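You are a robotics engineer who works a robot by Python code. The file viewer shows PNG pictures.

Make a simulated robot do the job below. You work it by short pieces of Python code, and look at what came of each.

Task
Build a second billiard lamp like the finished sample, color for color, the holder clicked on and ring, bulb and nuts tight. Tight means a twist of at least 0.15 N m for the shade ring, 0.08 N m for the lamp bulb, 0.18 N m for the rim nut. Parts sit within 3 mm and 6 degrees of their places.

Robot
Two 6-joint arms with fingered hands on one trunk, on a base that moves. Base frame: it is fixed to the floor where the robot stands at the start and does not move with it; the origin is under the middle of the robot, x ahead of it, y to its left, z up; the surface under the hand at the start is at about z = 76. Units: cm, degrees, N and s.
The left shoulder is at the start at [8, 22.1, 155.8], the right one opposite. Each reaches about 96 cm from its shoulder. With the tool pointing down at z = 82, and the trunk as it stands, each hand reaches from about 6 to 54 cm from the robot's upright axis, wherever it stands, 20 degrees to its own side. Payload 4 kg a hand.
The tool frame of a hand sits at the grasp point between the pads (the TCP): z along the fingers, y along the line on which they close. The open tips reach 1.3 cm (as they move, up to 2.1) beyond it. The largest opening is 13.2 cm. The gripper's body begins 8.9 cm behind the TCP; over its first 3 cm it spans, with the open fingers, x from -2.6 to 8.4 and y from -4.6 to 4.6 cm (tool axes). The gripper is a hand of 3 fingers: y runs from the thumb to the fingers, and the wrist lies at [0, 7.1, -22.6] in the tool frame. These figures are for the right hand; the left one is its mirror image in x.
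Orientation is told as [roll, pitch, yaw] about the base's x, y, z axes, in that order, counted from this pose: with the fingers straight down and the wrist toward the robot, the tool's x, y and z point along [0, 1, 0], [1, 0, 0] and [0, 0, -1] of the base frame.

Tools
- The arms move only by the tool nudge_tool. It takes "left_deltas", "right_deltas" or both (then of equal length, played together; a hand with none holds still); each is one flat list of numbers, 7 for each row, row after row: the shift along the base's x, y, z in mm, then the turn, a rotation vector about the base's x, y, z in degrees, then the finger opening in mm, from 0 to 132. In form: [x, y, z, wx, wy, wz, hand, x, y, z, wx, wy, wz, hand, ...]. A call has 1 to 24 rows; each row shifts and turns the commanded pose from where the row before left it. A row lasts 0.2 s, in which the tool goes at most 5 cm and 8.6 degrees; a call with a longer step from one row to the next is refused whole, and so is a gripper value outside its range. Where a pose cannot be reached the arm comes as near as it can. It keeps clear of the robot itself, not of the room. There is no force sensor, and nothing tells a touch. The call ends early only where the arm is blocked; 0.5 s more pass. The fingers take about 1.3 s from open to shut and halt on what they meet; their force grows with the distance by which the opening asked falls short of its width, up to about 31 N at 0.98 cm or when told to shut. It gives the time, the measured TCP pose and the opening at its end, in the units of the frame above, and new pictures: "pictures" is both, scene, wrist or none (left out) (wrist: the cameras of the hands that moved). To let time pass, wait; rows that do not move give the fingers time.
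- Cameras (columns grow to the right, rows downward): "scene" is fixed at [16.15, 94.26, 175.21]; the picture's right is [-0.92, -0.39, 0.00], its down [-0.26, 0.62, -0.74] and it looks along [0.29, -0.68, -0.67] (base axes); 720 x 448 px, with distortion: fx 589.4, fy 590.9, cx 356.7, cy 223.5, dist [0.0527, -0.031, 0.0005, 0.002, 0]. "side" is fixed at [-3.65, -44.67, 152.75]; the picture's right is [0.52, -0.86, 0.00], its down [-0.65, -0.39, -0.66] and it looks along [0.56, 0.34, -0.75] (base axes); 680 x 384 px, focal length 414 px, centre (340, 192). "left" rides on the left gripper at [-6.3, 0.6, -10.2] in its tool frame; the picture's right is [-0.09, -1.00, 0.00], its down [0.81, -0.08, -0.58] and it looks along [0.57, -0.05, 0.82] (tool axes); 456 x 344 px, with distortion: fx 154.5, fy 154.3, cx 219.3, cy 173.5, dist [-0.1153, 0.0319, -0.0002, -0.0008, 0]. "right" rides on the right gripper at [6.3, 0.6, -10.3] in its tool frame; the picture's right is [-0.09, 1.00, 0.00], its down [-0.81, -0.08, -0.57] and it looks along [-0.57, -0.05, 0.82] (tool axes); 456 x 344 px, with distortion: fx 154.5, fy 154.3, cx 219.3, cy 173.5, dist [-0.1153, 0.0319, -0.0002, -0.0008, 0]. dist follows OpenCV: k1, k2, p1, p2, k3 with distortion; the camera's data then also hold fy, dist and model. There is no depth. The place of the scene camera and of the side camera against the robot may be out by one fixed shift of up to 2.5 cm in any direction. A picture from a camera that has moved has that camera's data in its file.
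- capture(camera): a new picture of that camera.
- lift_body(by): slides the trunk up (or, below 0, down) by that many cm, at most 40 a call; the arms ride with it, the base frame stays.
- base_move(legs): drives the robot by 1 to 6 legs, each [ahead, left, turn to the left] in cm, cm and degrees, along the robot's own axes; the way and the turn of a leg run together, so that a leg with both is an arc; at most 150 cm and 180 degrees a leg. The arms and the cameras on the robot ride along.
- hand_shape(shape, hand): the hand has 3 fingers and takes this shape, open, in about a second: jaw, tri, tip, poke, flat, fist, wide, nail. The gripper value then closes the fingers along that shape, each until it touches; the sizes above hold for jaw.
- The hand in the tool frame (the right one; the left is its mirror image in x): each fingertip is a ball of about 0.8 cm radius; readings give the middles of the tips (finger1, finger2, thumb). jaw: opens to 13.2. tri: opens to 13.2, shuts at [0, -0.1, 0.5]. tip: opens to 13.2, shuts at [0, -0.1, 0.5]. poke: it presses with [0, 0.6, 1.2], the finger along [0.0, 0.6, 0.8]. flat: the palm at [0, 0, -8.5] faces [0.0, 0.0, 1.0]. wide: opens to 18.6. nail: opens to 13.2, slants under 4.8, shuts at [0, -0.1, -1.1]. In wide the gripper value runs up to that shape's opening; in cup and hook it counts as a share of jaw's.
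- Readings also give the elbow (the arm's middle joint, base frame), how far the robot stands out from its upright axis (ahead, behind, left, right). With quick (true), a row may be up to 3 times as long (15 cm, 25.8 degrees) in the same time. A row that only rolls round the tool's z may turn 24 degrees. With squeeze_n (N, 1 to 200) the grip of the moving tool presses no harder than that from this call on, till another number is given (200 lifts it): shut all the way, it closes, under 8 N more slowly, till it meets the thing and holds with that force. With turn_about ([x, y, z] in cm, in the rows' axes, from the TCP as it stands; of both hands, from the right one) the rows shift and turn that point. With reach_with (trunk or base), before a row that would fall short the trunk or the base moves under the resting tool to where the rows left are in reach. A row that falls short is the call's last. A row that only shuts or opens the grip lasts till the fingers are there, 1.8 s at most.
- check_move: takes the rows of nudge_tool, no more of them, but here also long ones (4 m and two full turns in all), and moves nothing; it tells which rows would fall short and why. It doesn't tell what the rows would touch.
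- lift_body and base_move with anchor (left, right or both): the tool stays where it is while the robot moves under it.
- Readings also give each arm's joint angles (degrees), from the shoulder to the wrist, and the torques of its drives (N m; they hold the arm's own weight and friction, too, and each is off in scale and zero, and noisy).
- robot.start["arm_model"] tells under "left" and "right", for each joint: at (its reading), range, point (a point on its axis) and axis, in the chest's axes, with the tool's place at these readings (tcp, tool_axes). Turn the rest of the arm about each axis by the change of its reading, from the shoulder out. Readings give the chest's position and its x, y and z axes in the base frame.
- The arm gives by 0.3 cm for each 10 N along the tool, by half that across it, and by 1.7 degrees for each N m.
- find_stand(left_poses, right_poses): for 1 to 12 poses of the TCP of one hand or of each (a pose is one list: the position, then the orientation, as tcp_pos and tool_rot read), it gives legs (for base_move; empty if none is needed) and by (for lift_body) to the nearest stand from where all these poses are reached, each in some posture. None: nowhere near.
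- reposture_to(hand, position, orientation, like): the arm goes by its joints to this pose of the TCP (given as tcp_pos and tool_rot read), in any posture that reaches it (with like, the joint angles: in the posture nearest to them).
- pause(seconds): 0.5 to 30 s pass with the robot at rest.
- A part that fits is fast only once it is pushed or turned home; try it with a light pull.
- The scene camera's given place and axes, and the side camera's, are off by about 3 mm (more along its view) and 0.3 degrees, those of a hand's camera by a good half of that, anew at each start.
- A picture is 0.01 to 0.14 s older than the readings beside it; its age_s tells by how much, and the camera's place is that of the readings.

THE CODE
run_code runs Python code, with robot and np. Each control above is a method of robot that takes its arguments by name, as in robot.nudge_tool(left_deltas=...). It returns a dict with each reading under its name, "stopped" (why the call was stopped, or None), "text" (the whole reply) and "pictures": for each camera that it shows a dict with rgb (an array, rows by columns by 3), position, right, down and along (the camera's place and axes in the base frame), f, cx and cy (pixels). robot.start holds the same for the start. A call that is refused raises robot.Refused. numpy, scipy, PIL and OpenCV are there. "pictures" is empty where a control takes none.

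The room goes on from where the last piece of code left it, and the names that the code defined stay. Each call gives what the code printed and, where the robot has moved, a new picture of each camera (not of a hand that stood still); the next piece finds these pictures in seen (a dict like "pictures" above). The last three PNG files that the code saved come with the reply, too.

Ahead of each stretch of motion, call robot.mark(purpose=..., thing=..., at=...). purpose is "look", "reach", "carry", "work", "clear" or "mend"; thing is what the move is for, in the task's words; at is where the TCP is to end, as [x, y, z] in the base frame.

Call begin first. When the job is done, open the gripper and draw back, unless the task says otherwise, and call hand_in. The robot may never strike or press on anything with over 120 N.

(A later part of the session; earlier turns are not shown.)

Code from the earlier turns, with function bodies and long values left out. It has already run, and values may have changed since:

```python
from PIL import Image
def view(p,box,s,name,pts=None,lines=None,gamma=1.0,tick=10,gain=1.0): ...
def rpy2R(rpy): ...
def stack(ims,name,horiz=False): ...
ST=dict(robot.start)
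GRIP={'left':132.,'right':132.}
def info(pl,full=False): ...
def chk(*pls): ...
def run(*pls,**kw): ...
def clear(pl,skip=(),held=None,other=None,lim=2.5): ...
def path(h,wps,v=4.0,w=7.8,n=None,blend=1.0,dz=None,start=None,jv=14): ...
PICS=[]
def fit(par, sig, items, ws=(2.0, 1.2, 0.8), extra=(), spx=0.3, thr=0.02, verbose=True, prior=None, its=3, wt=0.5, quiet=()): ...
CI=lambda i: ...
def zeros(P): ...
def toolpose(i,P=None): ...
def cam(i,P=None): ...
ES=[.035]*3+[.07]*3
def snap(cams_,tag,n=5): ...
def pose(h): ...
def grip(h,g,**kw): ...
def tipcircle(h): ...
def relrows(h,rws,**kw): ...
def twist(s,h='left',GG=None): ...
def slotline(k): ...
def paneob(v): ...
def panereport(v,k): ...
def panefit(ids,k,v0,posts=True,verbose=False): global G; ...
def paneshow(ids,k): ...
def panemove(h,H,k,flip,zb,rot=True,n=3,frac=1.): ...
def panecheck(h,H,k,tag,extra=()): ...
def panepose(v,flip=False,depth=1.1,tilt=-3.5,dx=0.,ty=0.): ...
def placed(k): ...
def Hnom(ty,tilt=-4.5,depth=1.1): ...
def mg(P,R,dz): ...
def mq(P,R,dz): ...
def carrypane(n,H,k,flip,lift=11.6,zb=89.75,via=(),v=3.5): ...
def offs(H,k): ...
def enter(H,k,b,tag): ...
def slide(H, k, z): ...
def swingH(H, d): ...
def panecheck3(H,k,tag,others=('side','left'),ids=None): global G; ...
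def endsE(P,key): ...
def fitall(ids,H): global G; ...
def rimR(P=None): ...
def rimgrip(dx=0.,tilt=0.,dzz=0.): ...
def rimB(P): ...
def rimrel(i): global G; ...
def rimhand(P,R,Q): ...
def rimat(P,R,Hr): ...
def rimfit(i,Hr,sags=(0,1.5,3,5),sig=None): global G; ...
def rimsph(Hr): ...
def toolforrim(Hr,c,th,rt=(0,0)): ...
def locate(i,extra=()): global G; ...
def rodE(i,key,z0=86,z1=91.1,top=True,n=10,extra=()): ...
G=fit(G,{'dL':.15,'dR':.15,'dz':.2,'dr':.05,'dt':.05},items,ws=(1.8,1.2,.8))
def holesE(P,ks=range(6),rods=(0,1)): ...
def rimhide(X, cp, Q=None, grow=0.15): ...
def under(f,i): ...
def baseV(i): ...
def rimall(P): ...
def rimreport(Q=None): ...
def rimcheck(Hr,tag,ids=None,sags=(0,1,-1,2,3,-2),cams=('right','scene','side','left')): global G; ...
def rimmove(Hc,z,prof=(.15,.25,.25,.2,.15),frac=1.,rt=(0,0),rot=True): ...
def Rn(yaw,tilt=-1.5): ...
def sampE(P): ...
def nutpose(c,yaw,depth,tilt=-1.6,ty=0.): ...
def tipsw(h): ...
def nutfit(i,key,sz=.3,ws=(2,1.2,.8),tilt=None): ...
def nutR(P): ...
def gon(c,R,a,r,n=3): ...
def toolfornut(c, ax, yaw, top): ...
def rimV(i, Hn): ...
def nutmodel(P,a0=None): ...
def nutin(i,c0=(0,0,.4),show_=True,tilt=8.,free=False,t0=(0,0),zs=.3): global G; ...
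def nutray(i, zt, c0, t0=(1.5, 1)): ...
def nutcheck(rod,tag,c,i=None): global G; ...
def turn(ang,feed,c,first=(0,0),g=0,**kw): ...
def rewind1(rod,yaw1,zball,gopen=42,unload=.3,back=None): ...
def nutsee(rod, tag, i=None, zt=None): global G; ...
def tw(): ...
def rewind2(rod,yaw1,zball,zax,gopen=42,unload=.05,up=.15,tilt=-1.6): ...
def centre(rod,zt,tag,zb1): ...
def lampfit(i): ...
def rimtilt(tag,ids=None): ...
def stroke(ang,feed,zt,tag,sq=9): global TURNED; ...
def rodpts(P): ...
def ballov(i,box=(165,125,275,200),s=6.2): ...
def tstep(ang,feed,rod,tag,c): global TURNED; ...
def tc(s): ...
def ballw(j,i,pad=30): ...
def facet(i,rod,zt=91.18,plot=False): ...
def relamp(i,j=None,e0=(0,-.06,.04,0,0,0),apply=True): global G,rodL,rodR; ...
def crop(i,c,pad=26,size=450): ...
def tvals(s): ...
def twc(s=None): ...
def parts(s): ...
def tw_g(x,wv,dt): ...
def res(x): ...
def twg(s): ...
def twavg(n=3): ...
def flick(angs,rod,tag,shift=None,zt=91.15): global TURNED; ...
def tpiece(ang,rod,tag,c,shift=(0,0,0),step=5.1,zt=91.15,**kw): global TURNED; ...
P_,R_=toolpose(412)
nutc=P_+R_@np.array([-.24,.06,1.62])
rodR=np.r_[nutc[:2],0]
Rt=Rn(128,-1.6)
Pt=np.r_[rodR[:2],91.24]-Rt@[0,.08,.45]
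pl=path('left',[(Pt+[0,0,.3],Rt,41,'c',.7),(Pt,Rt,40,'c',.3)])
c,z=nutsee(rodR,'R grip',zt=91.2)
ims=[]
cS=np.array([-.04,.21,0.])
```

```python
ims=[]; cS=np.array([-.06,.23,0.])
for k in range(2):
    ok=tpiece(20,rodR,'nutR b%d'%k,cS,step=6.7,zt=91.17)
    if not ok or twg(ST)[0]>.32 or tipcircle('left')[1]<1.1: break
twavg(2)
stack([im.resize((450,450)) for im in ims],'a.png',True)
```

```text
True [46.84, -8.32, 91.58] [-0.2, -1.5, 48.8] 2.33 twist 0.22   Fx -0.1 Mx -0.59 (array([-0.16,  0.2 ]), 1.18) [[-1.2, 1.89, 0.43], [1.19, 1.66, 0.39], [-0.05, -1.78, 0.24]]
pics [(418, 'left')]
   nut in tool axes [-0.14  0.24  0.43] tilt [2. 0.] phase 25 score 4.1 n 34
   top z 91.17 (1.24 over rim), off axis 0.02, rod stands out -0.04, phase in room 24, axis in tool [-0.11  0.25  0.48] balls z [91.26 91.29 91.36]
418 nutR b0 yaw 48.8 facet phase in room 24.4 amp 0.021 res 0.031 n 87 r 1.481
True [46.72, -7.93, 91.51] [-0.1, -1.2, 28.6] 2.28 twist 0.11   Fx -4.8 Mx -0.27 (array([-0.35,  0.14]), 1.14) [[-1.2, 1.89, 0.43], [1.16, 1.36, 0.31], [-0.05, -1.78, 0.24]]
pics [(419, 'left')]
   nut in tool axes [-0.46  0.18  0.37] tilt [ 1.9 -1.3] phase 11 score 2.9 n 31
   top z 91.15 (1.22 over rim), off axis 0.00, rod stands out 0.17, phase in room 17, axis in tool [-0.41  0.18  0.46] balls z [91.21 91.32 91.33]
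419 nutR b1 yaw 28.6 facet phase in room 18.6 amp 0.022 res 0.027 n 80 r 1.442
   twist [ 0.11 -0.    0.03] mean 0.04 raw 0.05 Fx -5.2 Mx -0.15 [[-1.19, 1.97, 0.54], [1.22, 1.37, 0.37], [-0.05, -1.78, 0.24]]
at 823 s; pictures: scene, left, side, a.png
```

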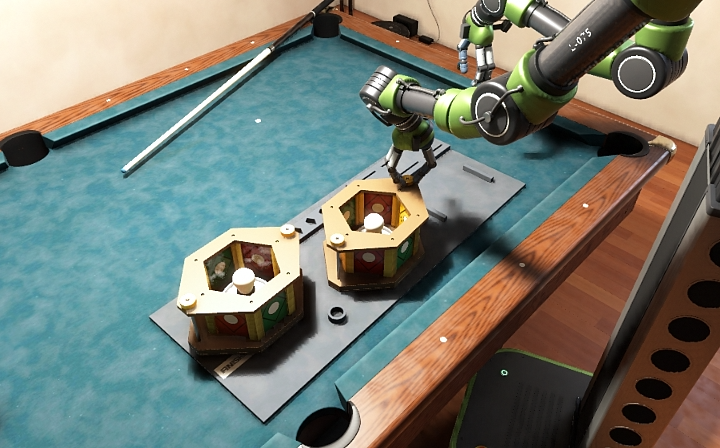

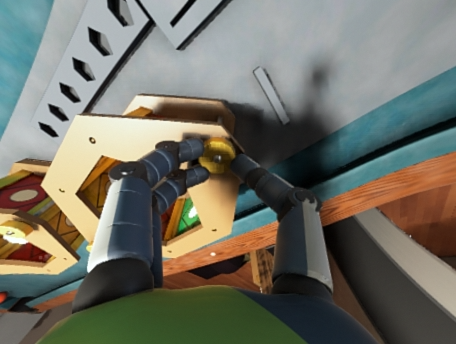

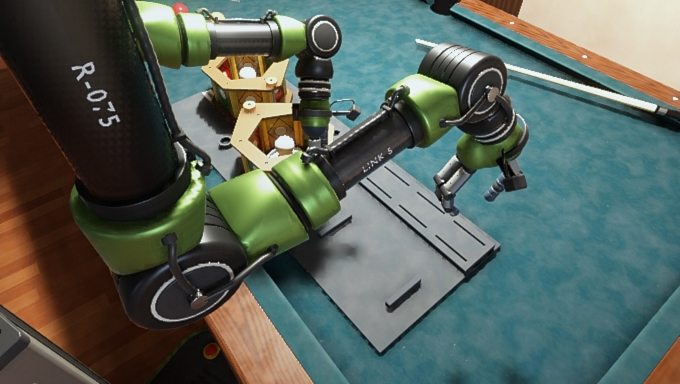

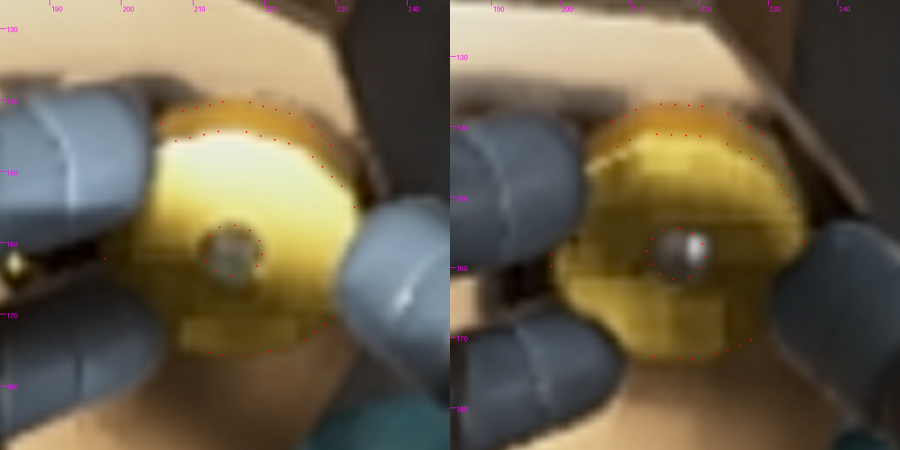

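```python
relrows('left',[[0,0,.8,0,0,0,39]])
i,=snap(['left'],'R open'); Q=relamp(i); P_,R_=toolpose(i); Hn=nutin(i,R_.T@(np.r_[rodR[:2],91.16]-P_),t0=(1.6,0),tilt=1.,zs=.01,show_=False)
G=fit(G,{'e%d'%i:ES},[(rimV(i,Hn),rimall)],prior=zeros(G),ws=(1.8,1.2,.8),verbose=False); P_,R_=toolpose(i)
Hn=nutin(i,R_.T@(np.r_[rodR[:2],91.16]-P_),t0=(1.6,0),tilt=1.,zs=.01); nutc=P_+R_@Hn[0]; print(nutc.round(2),rodR); rodR=np.r_[nutc[:2],0]
P,R=pose('left'); Rt=Rn(125,-1.6); Pt=np.r_[rodR[:2],91.22]-Rt@[.05,.15,.45]
pl=path('left',[(Pt+[0,0,.15],Rn(115,-1.6),39,'c',1.),(Pt,Rt,39,'c',.3)]); info(pl)
if run(pl):
    i,=snap(['left'],'R regrip'); c,z=nutsee(rodR,'x',i=i,zt=91.16); print(tipcircle('left'),'twist %.2f'%twg(ST)[0]); o=facet(i,rodR,zt=91.16)
```

```text
pics [(420, 'left')]
   rim from hand [50.39  3.87 89.89] 74.46 [ 0.11 -0.  ]
   nut in tool axes [-0.06  0.14  0.54] tilt [ 1.7 -0.4] phase 13 score 3.7 n 42
   nut in tool axes [-0.05  0.12  0.61] tilt [1.3 0.1] phase 12 score 3.3 n 37
[47.07 -8.22 91.16] [47.01669998 -8.24419384  0.        ]
left 15 rows; max step 0.7 mm 7.4 deg min margin 19 max dq 10 end q [-35.   9.   0.  75.  16. -48. 153.] max tilt 2
  left at [47.28 -8.21 91.58] [-0.2, -1.8, 124.9] err [ 0.07  0.11 -0.09] [ 0.3 -0.  -0.1] w 3.92
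pics [(421, 'left')]
   nut in tool axes [0.07 0.09 0.43] tilt [1.9 0.7] phase 18 score 8.7 n 55
   top z 91.11 (1.18 over rim), off axis 0.01, rod stands out 0.40, phase in room 17, axis in tool [0.13 0.1  0.55] balls z [91.24 91.21 91.19]
(array([0.1, 0.1]), 2.17) twist 0.00
421 R regrip yaw 124.9 facet phase in room 15.5 amp 0.021 res 0.018 n 178 r 1.466
at 828 s; pictures: scene, left, side, a.png
```

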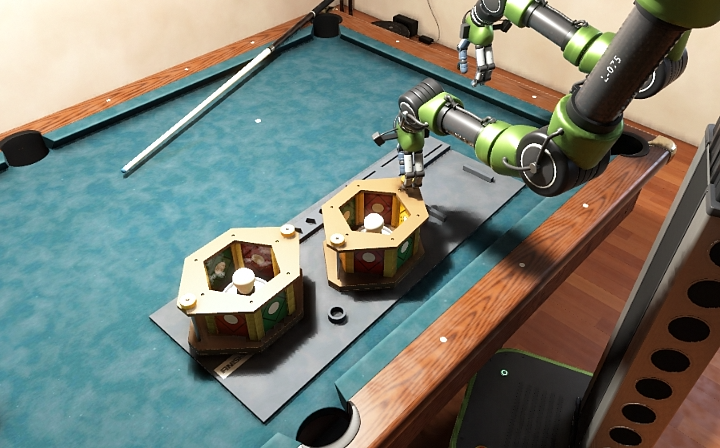

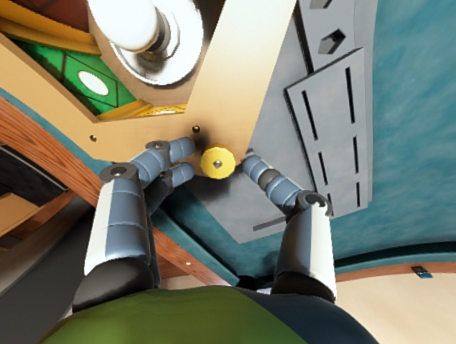

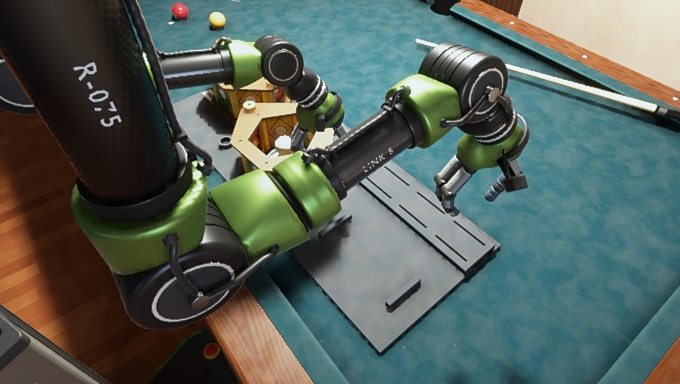

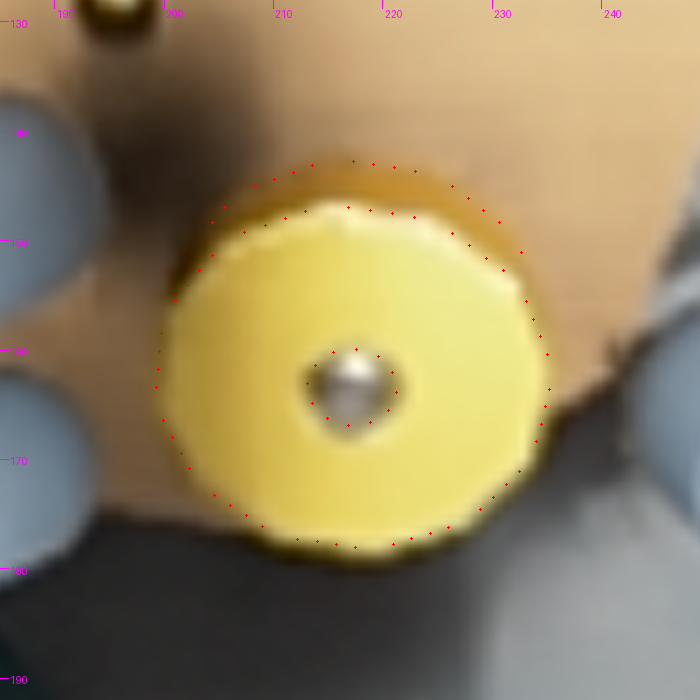

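```python
print(ST['clock'],ST['left_tcp_pos'],ST['left_tool_rot'],ST['left_width'],ST['left_shape'],GRIP,len(PICS),PICS[-1]['tag'])
i,=snap(['left'],'R regrip check'); c,z=nutsee(rodR,'x',i=i,zt=91.16); o=facet(i,rodR,zt=91.16)
```

```text
828.0 [47.28, -8.21, 91.58] [-0.2, -1.8, 124.9] 3.92 jaw {'left': 39.0, 'right': 50.0} 422 R regrip
pics [(422, 'left')]
   nut in tool axes [0.07 0.09 0.43] tilt [1.9 0.7] phase 18 score 8.7 n 56
   top z 91.11 (1.18 over rim), off axis 0.01, rod stands out 0.40, phase in room 17, axis in tool [0.14 0.1  0.55] balls z [91.24 91.21 91.2 ]
422 R regrip check yaw 124.9 facet phase in room 15.6 amp 0.021 res 0.018 n 179 r 1.466
at 828 s; pictures: a.png
```

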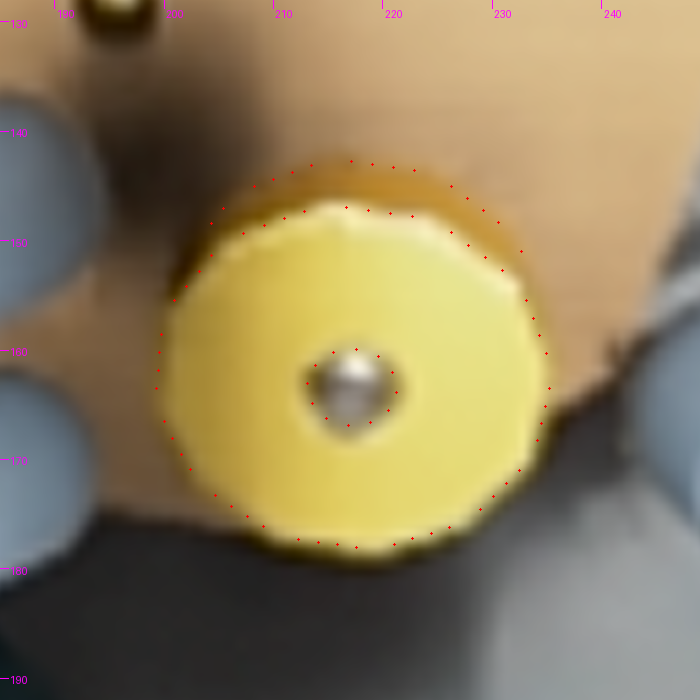

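```python
robot.mark(purpose='work',thing='rim nut',at=[float(rodR[0].round(1)),float(rodR[1].round(1)),91.6])
grip('left',0,squeeze_n=22); print(tipcircle('left'),'twist %.2f'%twg(ST)[0])
c,z=nutsee(rodR,'R grip 22',zt=91.15); o=facet(len(PICS)-1,rodR,zt=91.15); ims=[Image.open('a.png').copy()]
cS=np.array([0.,c[1],0.])
if tipcircle('left')[1]>1.08:
    for k in range(3):
        ok=tpiece(14,rodR,'nutR c%d'%k,cS,step=7.1,zt=91.15)
        t_=np.array(ST['left_fingertips'])
        if not ok or twg(ST)[0]>.33 or tipcircle('left')[1]<1.05 or abs(t_[0,1]-t_[1,1])>.4: break
stack([im.resize((340,340)) for im in ims],'a.png',True)
```

```text
left width 2.21 tips [[-1.16, 1.76, 0.52], [1.24, 1.81, 0.54], [0.0, -1.89, 0.27]] tcp [47.21, -8.35, 91.58] [-0.2, -2.0, 125.0]
(array([0.07, 0.14]), 1.23) twist -0.01
pics [(423, 'left')]
   nut in tool axes [0.11 0.16 0.4 ] tilt [2.  0.7] phase 19 score 6.2 n 39
   top z 91.11 (1.18 over rim), off axis 0.00, rod stands out 0.36, phase in room 16, axis in tool [0.16 0.16 0.48] balls z [91.14 91.11 91.25]
423 R grip 22 yaw 125.0 facet phase in room 15.5 amp 0.013 res 0.014 n 92 r 1.466
True [47.04, -8.41, 91.5] [-0.2, -1.7, 111.1] 2.2 twist 0.00 7  Fx -2.0 Mx -0.42 (array([-0.17,  0.11]), 1.21) [[-1.19, 1.85, 0.53], [1.15, 1.63, 0.51], [0.0, -1.89, 0.27]]
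pics [(424, 'left')]
   nut in tool axes [-0.17  0.1   0.33] tilt [1.7 0.3] phase 4 score 5.2 n 41
   top z 91.14 (1.21 over rim), off axis 0.01, rod stands out 0.35, phase in room 18, axis in tool [-0.12  0.09  0.42] balls z [91.09 91.1  91.23]
424 nutR c0 yaw 111.1 facet phase in room 17.0 amp 0.024 res 0.011 n 83 r 1.457
True [46.88, -8.37, 91.4] [0.0, -1.6, 97.2] 2.2 twist 0.24   Fx -2.3 Mx -0.37 (array([-0.41,  0.13]), 1.18) [[-1.21, 1.94, 0.48], [1.16, 1.34, 0.41], [0.01, -1.81, 0.24]]
pics [(425, 'left')]
   nut in tool axes [-0.26  0.17  0.29] tilt [1.5 0.4] phase 23 score 5.3 n 34
   top z 91.19 (1.26 over rim), off axis 0.02, rod stands out 0.34, phase in room 14, axis in tool [-0.23  0.15  0.33] balls z [91.09 91.14 91.22]
425 nutR c1 yaw 97.2 facet phase in room 16.3 amp 0.020 res 0.014 n 80 r 1.465
at 831 s; pictures: scene, left, side, a.png
```

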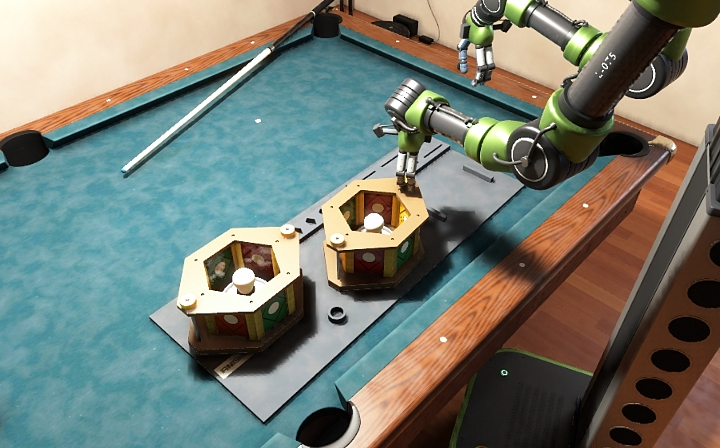

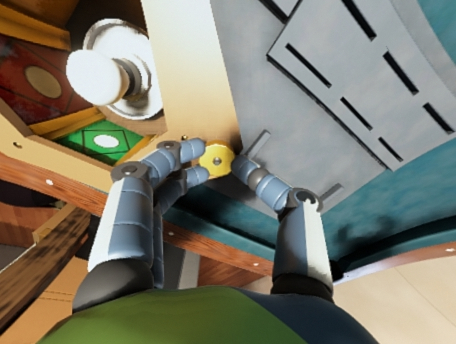

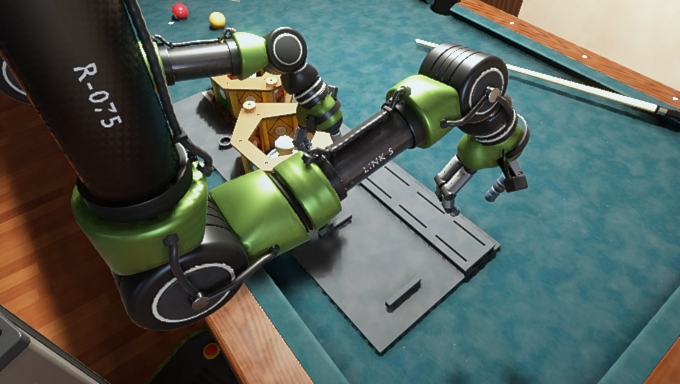

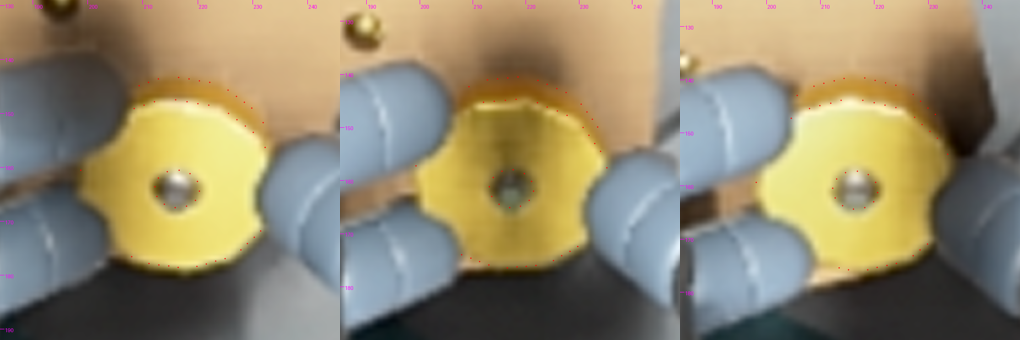

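```python
twavg(5)
for i in range(413,426):
    if PICS[i]['cam']=='left': s=PICS[i]['st']; print(i,PICS[i]['tag'],'%.2f'%twg(s)[0],tvals(s),s['left_joint torques'][4:],s['left_tool_rot'][2])
op=[twg(PICS[i]['st'])[0] for i in range(351,426) if PICS[i]['cam']=='left' and PICS[i]['st']['left_width']>3.1 and PICS[i]['tag']!='R regrip check']; print('open-hand baseline %.3f +-%.3f n %d'%(np.mean(op),np.std(op),len(op)))
```

```text
twist [0.24 0.1  0.18 0.14 0.14 0.15] mean 0.16 raw 0.13 Fx -2.5 Mx -0.40 [[-1.21, 1.94, 0.48], [1.16, 1.34, 0.41], [0.01, -1.81, 0.24]]
413 R down -0.03 (-0.04, -0.2, -0.05) [0.03, 0.49, 0.04] 128.3
414 R grip 0.11 (0.09, -0.2, -0.28) [-0.05, 0.25, -0.06] 128.3
415 nutR a0 0.20 (0.16, 0.5, -0.39) [0.06, -0.02, -0.05] 108.6
416 nutR a1 0.27 (0.25, -0.9, -0.32) [-0.06, 0.18, -0.24] 88.6
417 nutR a2 0.23 (0.22, -0.8, -0.47) [-0.12, 0.13, -0.21] 68.7
418 nutR b0 0.22 (0.24, -0.1, -0.59) [-0.22, 0.02, -0.16] 48.8
419 nutR b1 0.11 (0.12, -4.8, -0.27) [0.68, 0.82, -0.5] 28.6
420 R open -0.09 (-0.1, -0.4, 0.07) [0.46, -0.05, 0.07] 28.3
421 R regrip 0.00 (-0.01, -0.3, -0.06) [0.03, 0.47, 0.01] 124.9
422 R regrip check 0.00 (-0.01, -0.3, -0.06) [0.03, 0.47, 0.01] 124.9
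423 R grip 22 -0.01 (0.01, 1.7, -0.2) [0.38, 0.15, 0.17] 125.0
424 nutR c0 0.00 (-0.05, -2.0, -0.42) [-0.37, 0.45, -0.11] 111.1
425 nutR c1 0.24 (0.21, -2.3, -0.37) [-0.32, 0.46, -0.34] 97.2
open-hand baseline -0.012 +-0.071 n 18
at 834 s; pictures: scene, side
```

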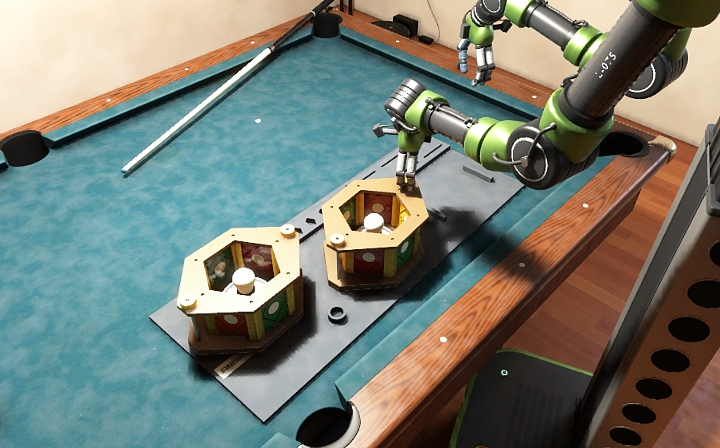

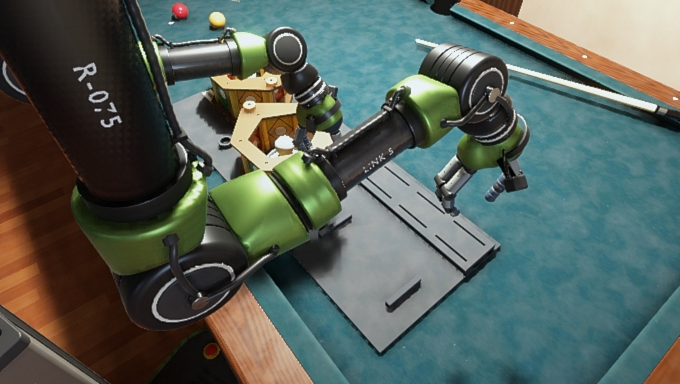

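```python
relrows('left',[[0,0,1.0,0,0,0,39]])
i,=snap(['left'],'R open 2'); Q=relamp(i); P_,R_=toolpose(i); Hn=nutin(i,R_.T@(np.r_[rodR[:2],91.15]-P_),t0=(1.6,0),tilt=1.,zs=.01,show_=False)
G=fit(G,{'e%d'%i:ES},[(rimV(i,Hn),rimall)],prior=zeros(G),ws=(1.8,1.2,.8),verbose=False); P_,R_=toolpose(i)
Hn=nutin(i,R_.T@(np.r_[rodR[:2],91.15]-P_),t0=(1.6,0),tilt=1.,zs=.01); nutc=P_+R_@Hn[0]; print(nutc.round(2),rodR,tipsw('left')[:,2].round(2)); rodR=np.r_[nutc[:2],0]
Rt=Rn(118,-2.0); Pt=np.r_[rodR[:2],91.33]-Rt@[-.03,.18,.45]
pl=path('left',[(Pt,Rt,39,'c',.3)]); info(pl)
if run(pl):
    i,=snap(['left'],'R regrip 2'); c,z=nutsee(rodR,'x',i=i,zt=91.15); print(tipcircle('left'),'twist %.2f'%twg(ST)[0]); o=facet(i,rodR,zt=91.15)
```

```text
pics [(426, 'left')]
   rim from hand [50.24  3.81 89.92] 74.44 [-0.    0.05]
   nut in tool axes [0.08 0.02 0.55] tilt [2.  0.1] phase 20 score 8.8 n 56
   nut in tool axes [0.09 0.02 0.58] tilt [2.  0.2] phase 21 score 8.9 n 57
[47.   -8.25 91.15] [47.07345123 -8.21781602  0.        ] [91.37 91.21 91.16]
left 5 rows; max step 0.6 mm 7.0 deg min margin 28 max dq 9 end q [-35.  10.   0.  74.  21. -51. 144.] max tilt 2
  left at [46.96 -8.49 91.62] [0.0, -2.1, 118.0] err [-0.11 -0.05 -0.15] [0.1 0.  0. ] w 3.99
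pics [(427, 'left')]
   nut in tool axes [-0.22  0.23  0.51] tilt [1.7 0. ] phase 24 score 7.5 n 49
   top z 91.20 (1.27 over rim), off axis 0.01, rod stands out 0.28, phase in room 4, axis in tool [-0.18  0.22  0.57] balls z [91.34 91.34 91.14]
(array([0.17, 0.07]), 2.14) twist -0.11
427 R regrip 2 yaw 118.0 facet phase in room 16.8 amp 0.018 res 0.018 n 172 r 1.455
at 836 s; pictures: scene, left, side, a.png
```

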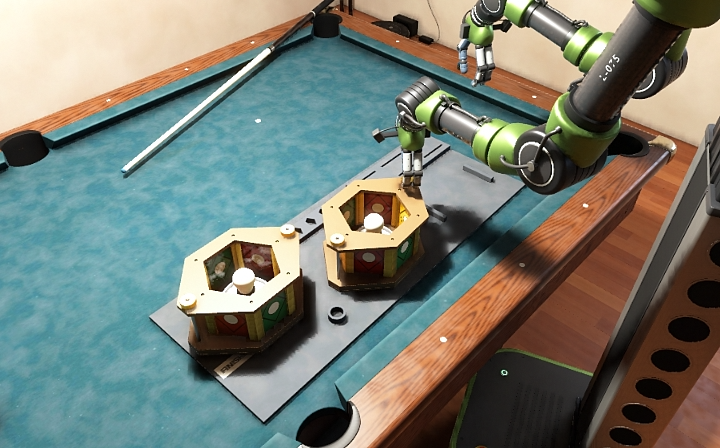

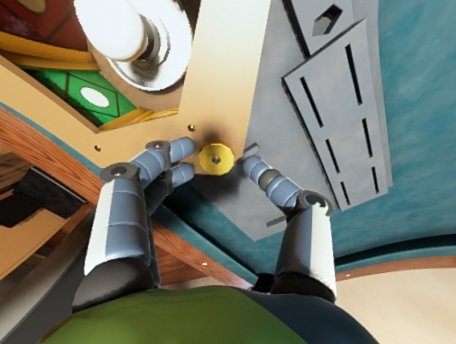

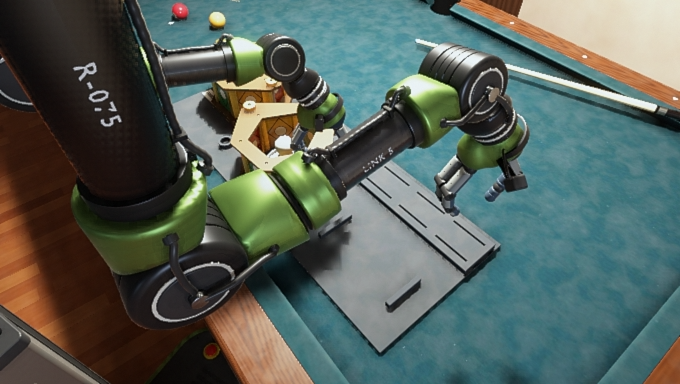

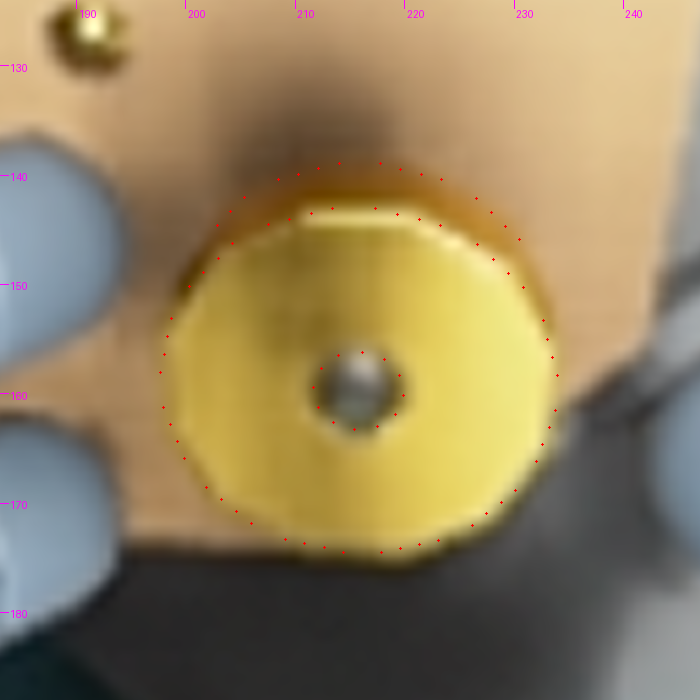

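```python
P_,R_=toolpose(427); d=R_@np.array([-.2,.05,0])
relrows('left',[[d[0]*10,d[1]*10,.4,0,0,0,39]])
grip('left',0,squeeze_n=22); print(tipcircle('left'),'twist %.2f'%twg(ST)[0],twist(ST)[22:])
c,z=nutsee(rodR,'R grip 22b',zt=91.15); o=facet(len(PICS)-1,rodR,zt=91.15); ims=[Image.open('a.png').copy()]
cS=np.array([0.,c[1],0.])
if tipcircle('left')[1]>1.08:
    for k in range(3):
        ok=tpiece(10,rodR,'nutR d%d'%k,cS,step=5.1,zt=91.15)
        t_=np.array(ST['left_fingertips'])
        if not ok or twg(ST)[0]>.33 or tipcircle('left')[1]<1.03 or abs(t_[0,1]-t_[1,1])>.4: break
stack([im.resize((340,340)) for im in ims],'a.png',True)
```

```text
left width 2.26 tips [[-1.21, 1.74, 0.46], [1.24, 1.79, 0.48], [0.03, -1.91, 0.29]] tcp [47.17, -8.31, 91.82] [0.0, -2.1, 118.0]
(array([0.05, 0.13]), 1.24) twist 0.02   Fx -0.1 Mx -0.14
pics [(428, 'left')]
   nut in tool axes [0.03 0.15 0.64] tilt [1.9 1. ] phase 8 score 5.5 n 34
   top z 91.20 (1.28 over rim), off axis 0.01, rod stands out 0.36, phase in room 20, axis in tool [0.04 0.14 0.65] balls z [91.45 91.43 91.48]
428 R grip 22b yaw 118.0 facet phase in room 17.9 amp 0.017 res 0.014 n 93 r 1.471
True [47.12, -8.39, 92.1] [0.0, -2.2, 108.0] 1.97 twist 0.06   Fx -1.3 Mx -0.31 (array([-0.08,  0.45]), 0.84) [[-1.2, 1.65, 0.47], [1.16, 1.53, 0.43], [0.01, -1.19, 0.09]]
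pics [(429, 'left')]
   nut in tool axes [0.06 0.19 0.96] tilt [1.8 0. ] phase 30 score 3.4 n 32
   top z 91.22 (1.29 over rim), off axis 0.03, rod stands out 0.39, phase in room 18, axis in tool [0.05 0.16 0.95] balls z [91.75 91.79 92.02]
429 nutR d0 yaw 108.0 facet phase in room 10.8 amp 0.043 res 0.037 n 52 r 1.447
at 840 s; pictures: scene, left, side, a.png
```

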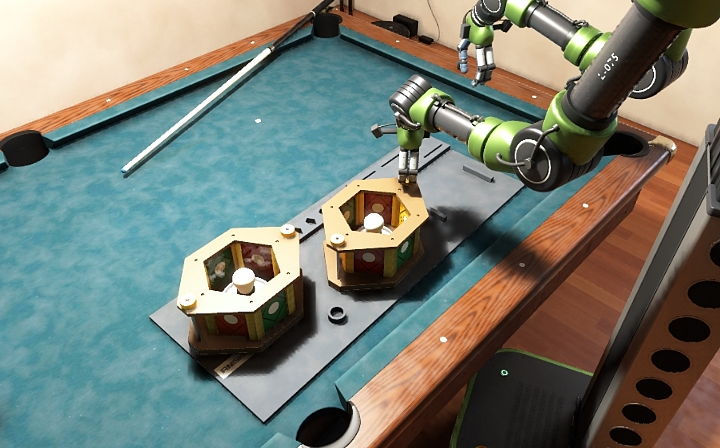

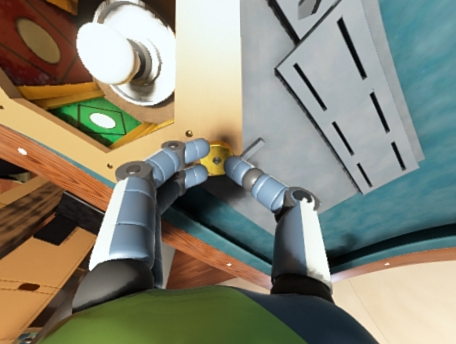

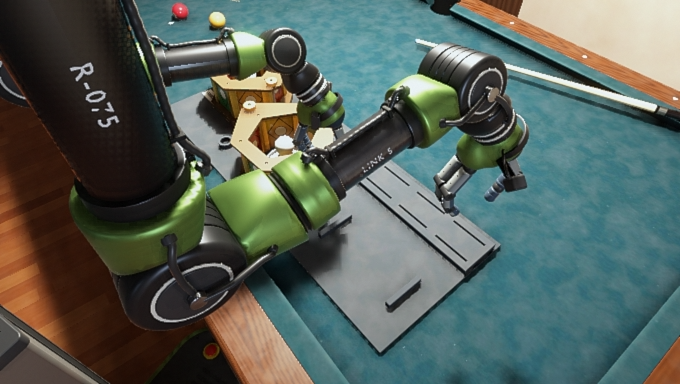

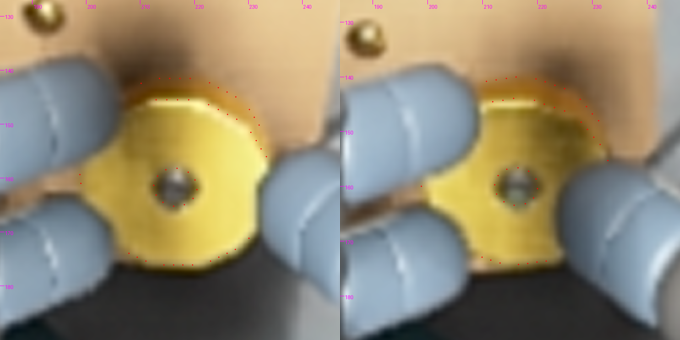

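```python
robot.mark(purpose='mend',thing='rim nut',at=[float(rodR[0].round(1)),float(rodR[1].round(1)),91.6])
relrows('left',[[0,0,0,0,0,0,39]])
i,=snap(['left'],'R open 3'); c,z=nutsee(rodR,'x',i=i,zt=91.15); o=facet(i,rodR,zt=91.15); P_,R_=toolpose(i)
Hn=nutin(i,R_.T@(np.r_[rodR[:2],91.16]-P_),t0=(1.6,0),tilt=1.,zs=.01,show_=False); nutc=P_+R_@Hn[0]; print(nutc.round(2),rodR,P_.round(2)); rodR=np.r_[nutc[:2],0]
Rt=Rn(128,-1.7); Pt=np.r_[rodR[:2],91.25]-Rt@[-.02,.17,.45]
pl=path('left',[(Pt,Rt,39,'c',.3)]); info(pl)
if run(pl):
    i,=snap(['left'],'R regrip 3'); c,z=nutsee(rodR,'x',i=i,zt=91.16); print(toolpose(i)[0].round(2),tipcircle('left'),'twist %.2f'%twg(ST)[0]); o=facet(i,rodR,zt=91.15)
print([(k,toolpose(k)[0][2].round(2)) for k in (406,407,413,414,421,423,427,428)])
```

```text
pics [(430, 'left')]
   nut in tool axes [0.04 0.13 0.54] tilt [ 2.  -0.3] phase 3 score 5.7 n 48
   top z 91.11 (1.18 over rim), off axis 0.01, rod stands out -0.14, phase in room 15, axis in tool [0.12 0.13 0.67] balls z [91.33 91.41 91.25]
430 R open 3 yaw 107.9 facet phase in room 16.3 amp 0.020 res 0.017 n 160 r 1.451
   nut in tool axes [0.08 0.12 0.62] tilt [2.4 0.1] phase 1 score 6.6 n 52
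[47.04 -8.25 91.16] [47.00182125 -8.25286839  0.        ] [47.16 -8.37 91.77]
left 5 rows; max step 0.3 mm 6.7 deg min margin 14 max dq 9 end q [-36.   9.   0.  75.  13. -48. 158.] max tilt 3
  left at [47.01 -8.52 91.71] [0.0, -1.4, 127.7] err [-0.13 -0.11  0.02] [-0.2 -0.2 -0.3] w 3.86
pics [(431, 'left')]
   nut in tool axes [-0.12  0.16  0.52] tilt [1.7 0.4] phase 22 score 9.6 n 55
   top z 91.29 (1.36 over rim), off axis 0.03, rod stands out 0.33, phase in room 16, axis in tool [-0.17  0.13  0.43] balls z [91.22 91.3  91.25]
[46.99 -8.47 91.71] (array([0.18, 0.06]), 2.16) twist -0.09
431 R regrip 3 yaw 127.7 facet phase in room 16.2 amp 0.017 res 0.017 n 179 r 1.470
[(406, np.float64(91.89)), (407, np.float64(91.68)), (413, np.float64(91.71)), (414, np.float64(91.67)), (421, np.float64(91.65)), (423, np.float64(91.59)), (427, np.float64(91.76)), (428, np.float64(91.84))]
at 842 s; pictures: scene, left, side, a.png
```

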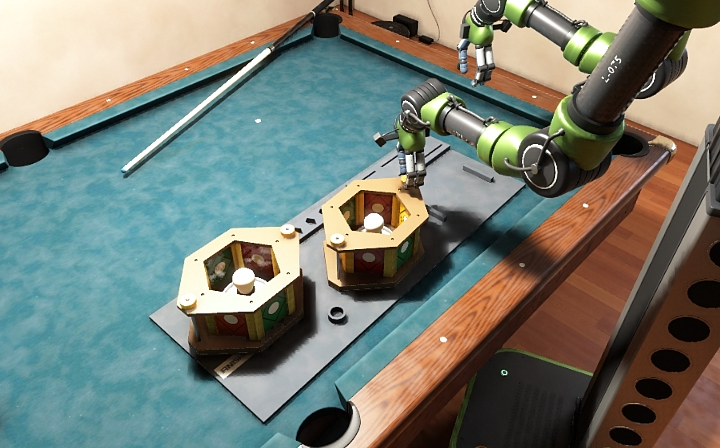

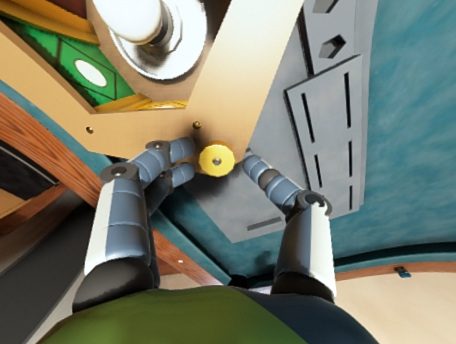

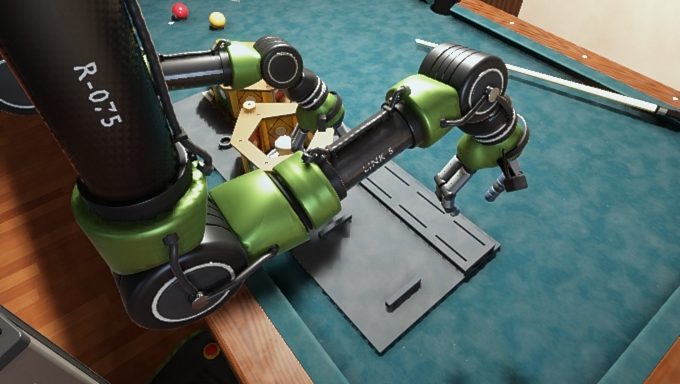

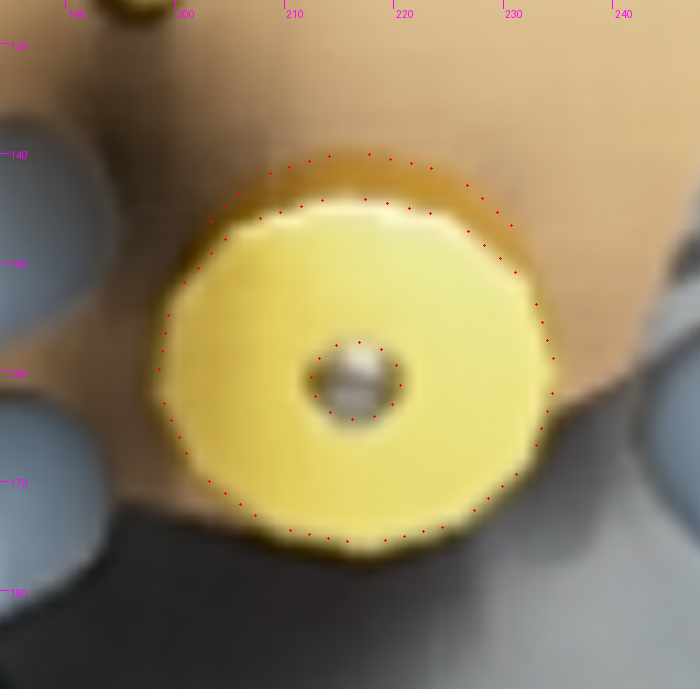

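```python
robot.mark(purpose='work',thing='rim nut',at=[float(rodR[0].round(1)),float(rodR[1].round(1)),91.6])
P_,R_=toolpose(431); d=R_@np.array([-.1,0,0])
relrows('left',[[d[0]*10,d[1]*10,-.6,0,0,0,39]])
grip('left',0,squeeze_n=19); print(tipcircle('left'),'twist %.2f'%twg(ST)[0],twist(ST)[22:])
c,z=nutsee(rodR,'R grip 19',zt=91.16); o=facet(len(PICS)-1,rodR,zt=91.15); ims=[Image.open('a.png').copy()]
zt_=pose('left')[0][2]; print('tcp z %.2f'%zt_); cS=np.array([0.,c[1],0.])
if tipcircle('left')[1]>1.1 and zt_<91.76:
    for k in range(2):
        ok=tpiece(12,rodR,'nutR e%d'%k,cS,step=6.1,zt=91.16,shift=(0,0,-.03 if k==0 else 0))
        t_=np.array(ST['left_fingertips'])
        if not ok or twg(ST)[0]>.35 or tipcircle('left')[1]<1.05 or abs(t_[0,1]-t_[1,1])>.4: break
stack([im.resize((340,340)) for im in ims],'a.png',True)
```

```text
left width 2.16 tips [[-1.22, 1.72, 0.49], [1.17, 1.9, 0.51], [-0.01, -1.8, 0.32]] tcp [47.19, -8.23, 91.35] [-0.1, -1.6, 127.8]
(array([0.1, 0.2]), 1.21) twist -0.05 8  Fx 1.2 Mx -0.23
pics [(432, 'left')]
   nut in tool axes [0.01 0.2  0.23] tilt [1.5 0.2] phase 24 score 6.3 n 38
   top z 91.09 (1.16 over rim), off axis 0.05, rod stands out 0.39, phase in room 14, axis in tool [0.1  0.15 0.38] balls z [91.02 91.   91.09]
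432 R grip 19 yaw 127.8 facet phase in room 15.9 amp 0.015 res 0.013 n 90 r 1.459
tcp z 91.46
True [47.21, -8.35, 91.47] [-0.2, -1.4, 116.2] 2.24 twist 0.18   Fx -1.1 Mx -0.67 (array([-0.01,  0.18]), 1.28) [[-1.19, 1.89, 0.48], [1.22, 1.85, 0.37], [0.04, -1.9, 0.25]]
pics [(433, 'left')]
   nut in tool axes [-0.02  0.23  0.3 ] tilt [2.  0.4] phase 12 score 6.0 n 41
   top z 91.16 (1.23 over rim), off axis 0.04, rod stands out 0.38, phase in room 14, axis in tool [0.04 0.19 0.4 ] balls z [91.12 91.23 91.26]
433 nutR e0 yaw 116.2 facet phase in room 14.9 amp 0.017 res 0.014 n 99 r 1.463
True [46.9, -8.35, 91.51] [-0.1, -1.3, 104.0] 2.12 twist 0.12   Fx -3.5 Mx -0.30 (array([-0.27,  0.14]), 1.18) [[-1.19, 1.89, 0.48], [1.15, 1.51, 0.4], [0.0, -1.82, 0.27]]
pics [(434, 'left')]
   nut in tool axes [-0.19  0.16  0.33] tilt [1.8 0.2] phase 26 score 4.0 n 33
   top z 91.30 (1.37 over rim), off axis 0.03, rod stands out 0.41, phase in room 18, axis in tool [-0.24  0.13  0.25] balls z [91.11 91.18 91.24]
434 nutR e1 yaw 104.0 facet phase in room 16.3 amp 0.025 res 0.025 n 71 r 1.459
at 846 s; pictures: scene, left, side, a.png
```

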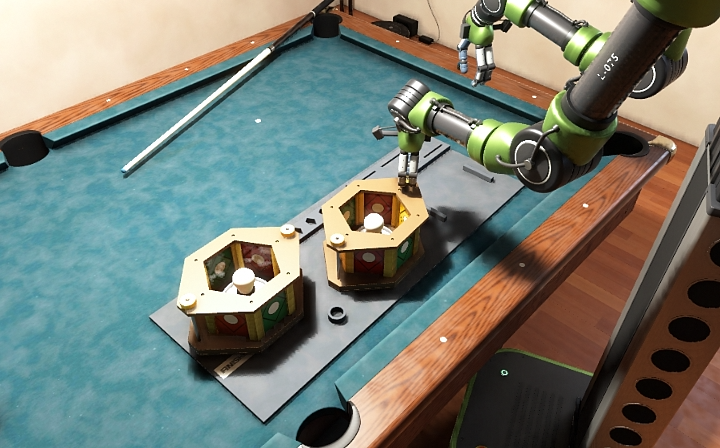

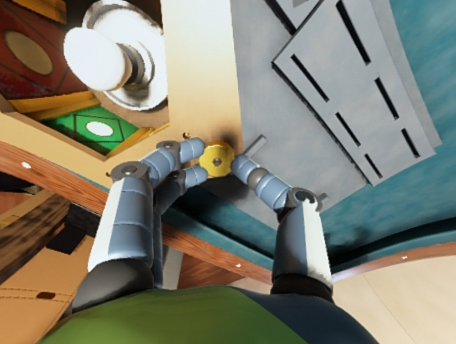

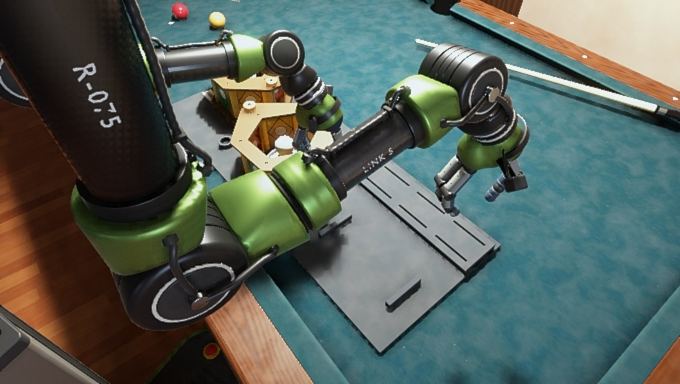

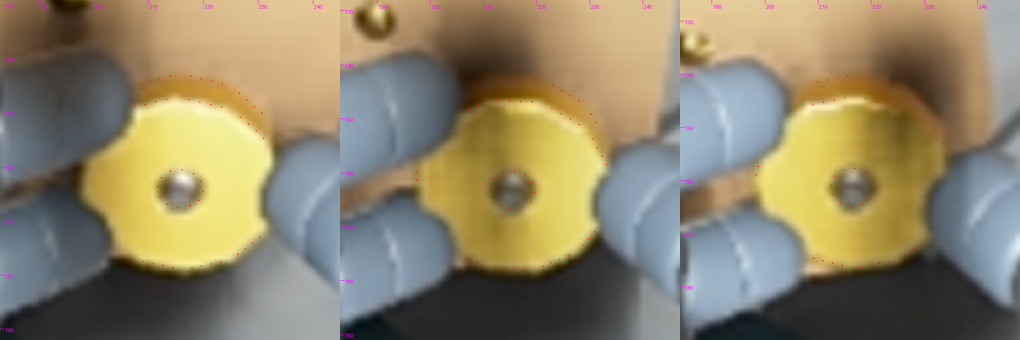

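```python
robot.mark(purpose='clear',thing='rim nut',at=[37.,-4.,105.])
relrows('left',[[0,0,.8,0,0,0,42]]); print(ST['left_tool_rot'],'twist %.2f'%twg(ST)[0])
i,=snap(['left'],'R released'); Q=relamp(i); c,z=nutsee(rodR,'x',i=i,zt=91.16); o=facet(i,rodR,zt=91.15)
P,R=pose('left')
pl=path('left',[(P+[0,0,4.],R,46,'c',1.8),(np.array([37.,-4.,105.]),rpy2R([0,0,100]),55,'c',3.5,[1,0,2])]); info(pl); clear(pl,lim=2.5); chk(pl)
if ST['left_width']>3.5: run(pl)
fr=[twg(PICS[k]['st'])[0] for k in (308,309,312,315,316,317,320,321,322,323,324,325,357,360,363,367,370)]; print('free-running baseline %.3f +- %.3f'%(np.mean(fr),np.std(fr)/len(fr)**.5))
```

```text
[-0.1, -1.2, 103.9] twist -0.02
pics [(435, 'left')]
   rim from hand [50.34  3.88 89.91] 74.44 [0.1  0.07]
   nut in tool axes [0.07 0.1  0.4 ] tilt [ 2.  -0.2] phase 29 score 6.6 n 54
   top z 91.10 (1.18 over rim), off axis 0.05, rod stands out -0.11, phase in room 15, axis in tool [0.13 0.05 0.5 ] balls z [91.05 91.14 91.13]
435 R released yaw 103.9 facet phase in room 16.5 amp 0.016 res 0.022 n 167 r 1.454
left 9 rows; max step 34.5 mm 0.9 deg min margin 33 max dq 8 end q [-35.  -6.   0. 114.  28. -79. 136.] max tilt 1
  clear left {'rodR': (1.7, 'finger', 1), 's4': (1.3, 'finger', 0), 's4pin': (0.4, 'finger', 0), 'w4': (1.5, 'finger', 0), 'w3': (1.4, 'finger', 0), 'rim2': (0.5, 'finger', 0), 'nutR': (0.7, 'finger', 0)}
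every row is in reach
left fingertips at the last pose, as now bent (base frame): [[37.7, -0.9, 104.3], [35.3, -1.3, 104.4], [37.5, -7.0, 104.5]]
  left at [ 37.08  -4.05 105.1 ] [-0.2, -0.5, 100.1] err [ 0.08 -0.05  0.1 ] [ 0.5 -0.1  0.1] w 5.45
free-running baseline 0.007 +- 0.019
at 850 s; pictures: scene, left, side, a.png
```

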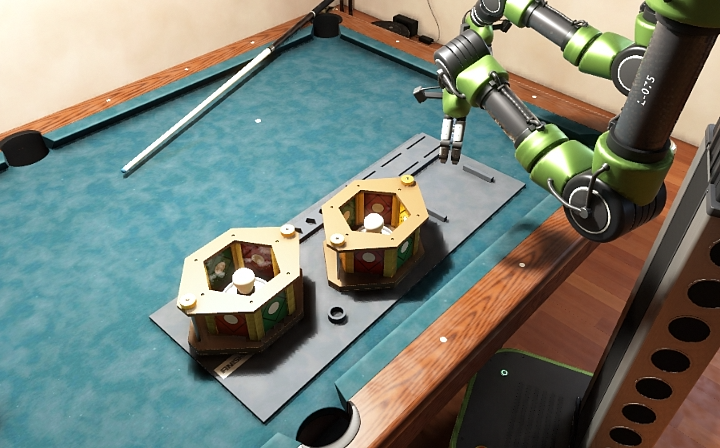

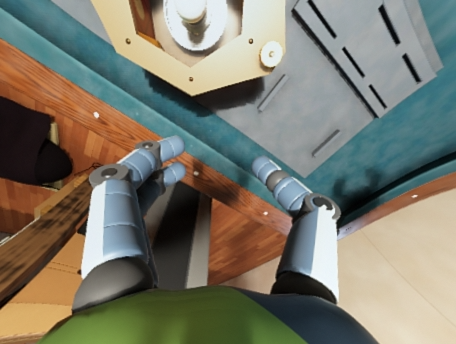

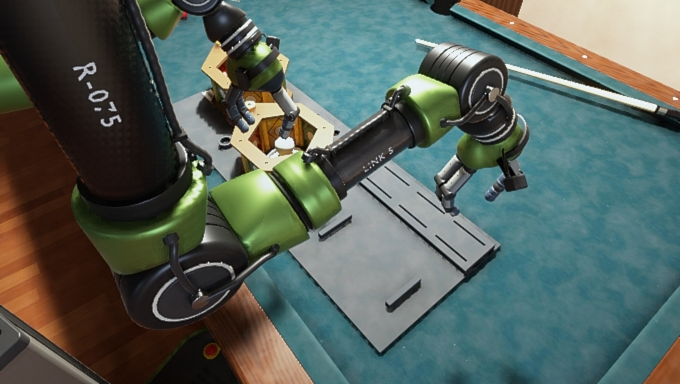

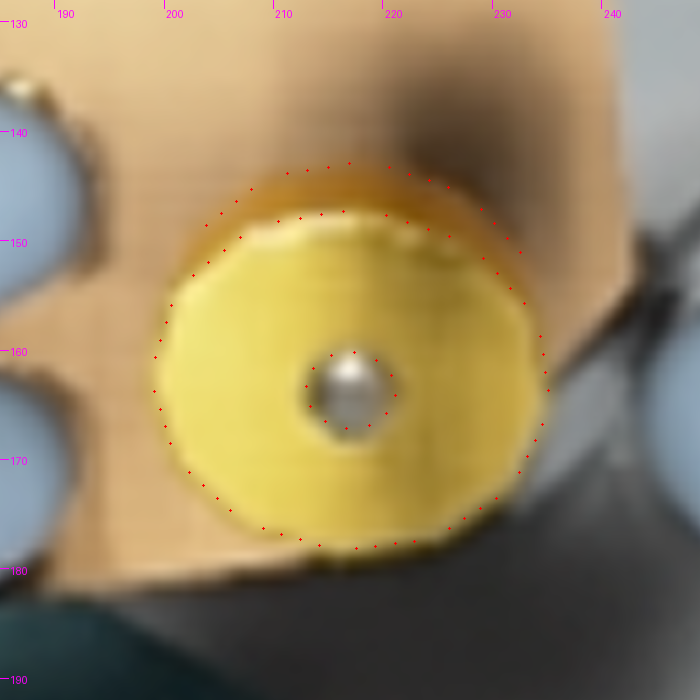

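```python
j,k,i=snap(['scene','side','left'],'final')
Q2=dict(G); Q2['rc']=np.r_[G['rc'][:2],89.8]; Q2=fit(Q2,{'rc':[.3,.3,.3],'rt':[1,1],'rth':1.5},[(CI(j),rimall)],ws=(2,1.2,.8),verbose=False); print('rim (scene)',Q2['rc'].round(2),'tilt',Q2['rt'].round(2),'yaw %.2f'%Q2['rth'])
Qb=fit(G,{'bc':[.3,.3,.001],'bth':1.},[(CI(j),baseV(j))],ws=(2,1.2,.8),verbose=False); print('base (scene)',Qb['bc'].round(2),'%.2f'%Qb['bth'])
Qs=dict(G); Qs['rc']=G['Sc'].copy(); Qs['rth']=G['Sth']; Qs['rt']=np.zeros(2); Qs=fit(Qs,{'rc':[.3,.3,.3],'rt':[1,1],'rth':1.5},[(CI(j),rimall)],ws=(2,1.2,.8),verbose=False); print('sample rim (scene)',Qs['rc'].round(2),'tilt',Qs['rt'].round(2),'yaw %.2f'%Qs['rth'],'stored',G['Sc'].round(2),round(G['Sth'],2))
view(cam(j),(165,160,445,370),4.6,None,gamma=.8).save('a.png')
first=robot.start['pictures']['scene']['rgb']; now=np.clip(np.array(PICS[j]['rgb']),0,255).astype(np.uint8)
f2=robot.start['pictures']['side']['rgb']; n2=np.clip(np.array(PICS[k]['rgb']),0,255).astype(np.uint8)
stack([stack([Image.fromarray(np.array(first,np.uint8)),Image.fromarray(now)],None,True),stack([Image.fromarray(np.array(f2,np.uint8)),Image.fromarray(n2)],None,True)],'b.png')
stack([view(cam(368),(150,170,290,285),4.8,None,gamma=.9),view(cam(i),(90,0,300,110),3.4,None,gamma=1.)],'c.png',True)
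```

```text
pics [(436, 'scene'), (437, 'side'), (438, 'left')]
rim (scene) [50.36  3.93 89.83] tilt [-0.08  0.06] yaw 74.50
base (scene) [50.4   3.91 78.99] 74.79
sample rim (scene) [68.29 29.64 89.86] tilt [-0.02  0.05] yaw 71.78 stored [68.27 29.44 89.87] 71.71
at 850 s; pictures: a.png, b.png, c.png
```

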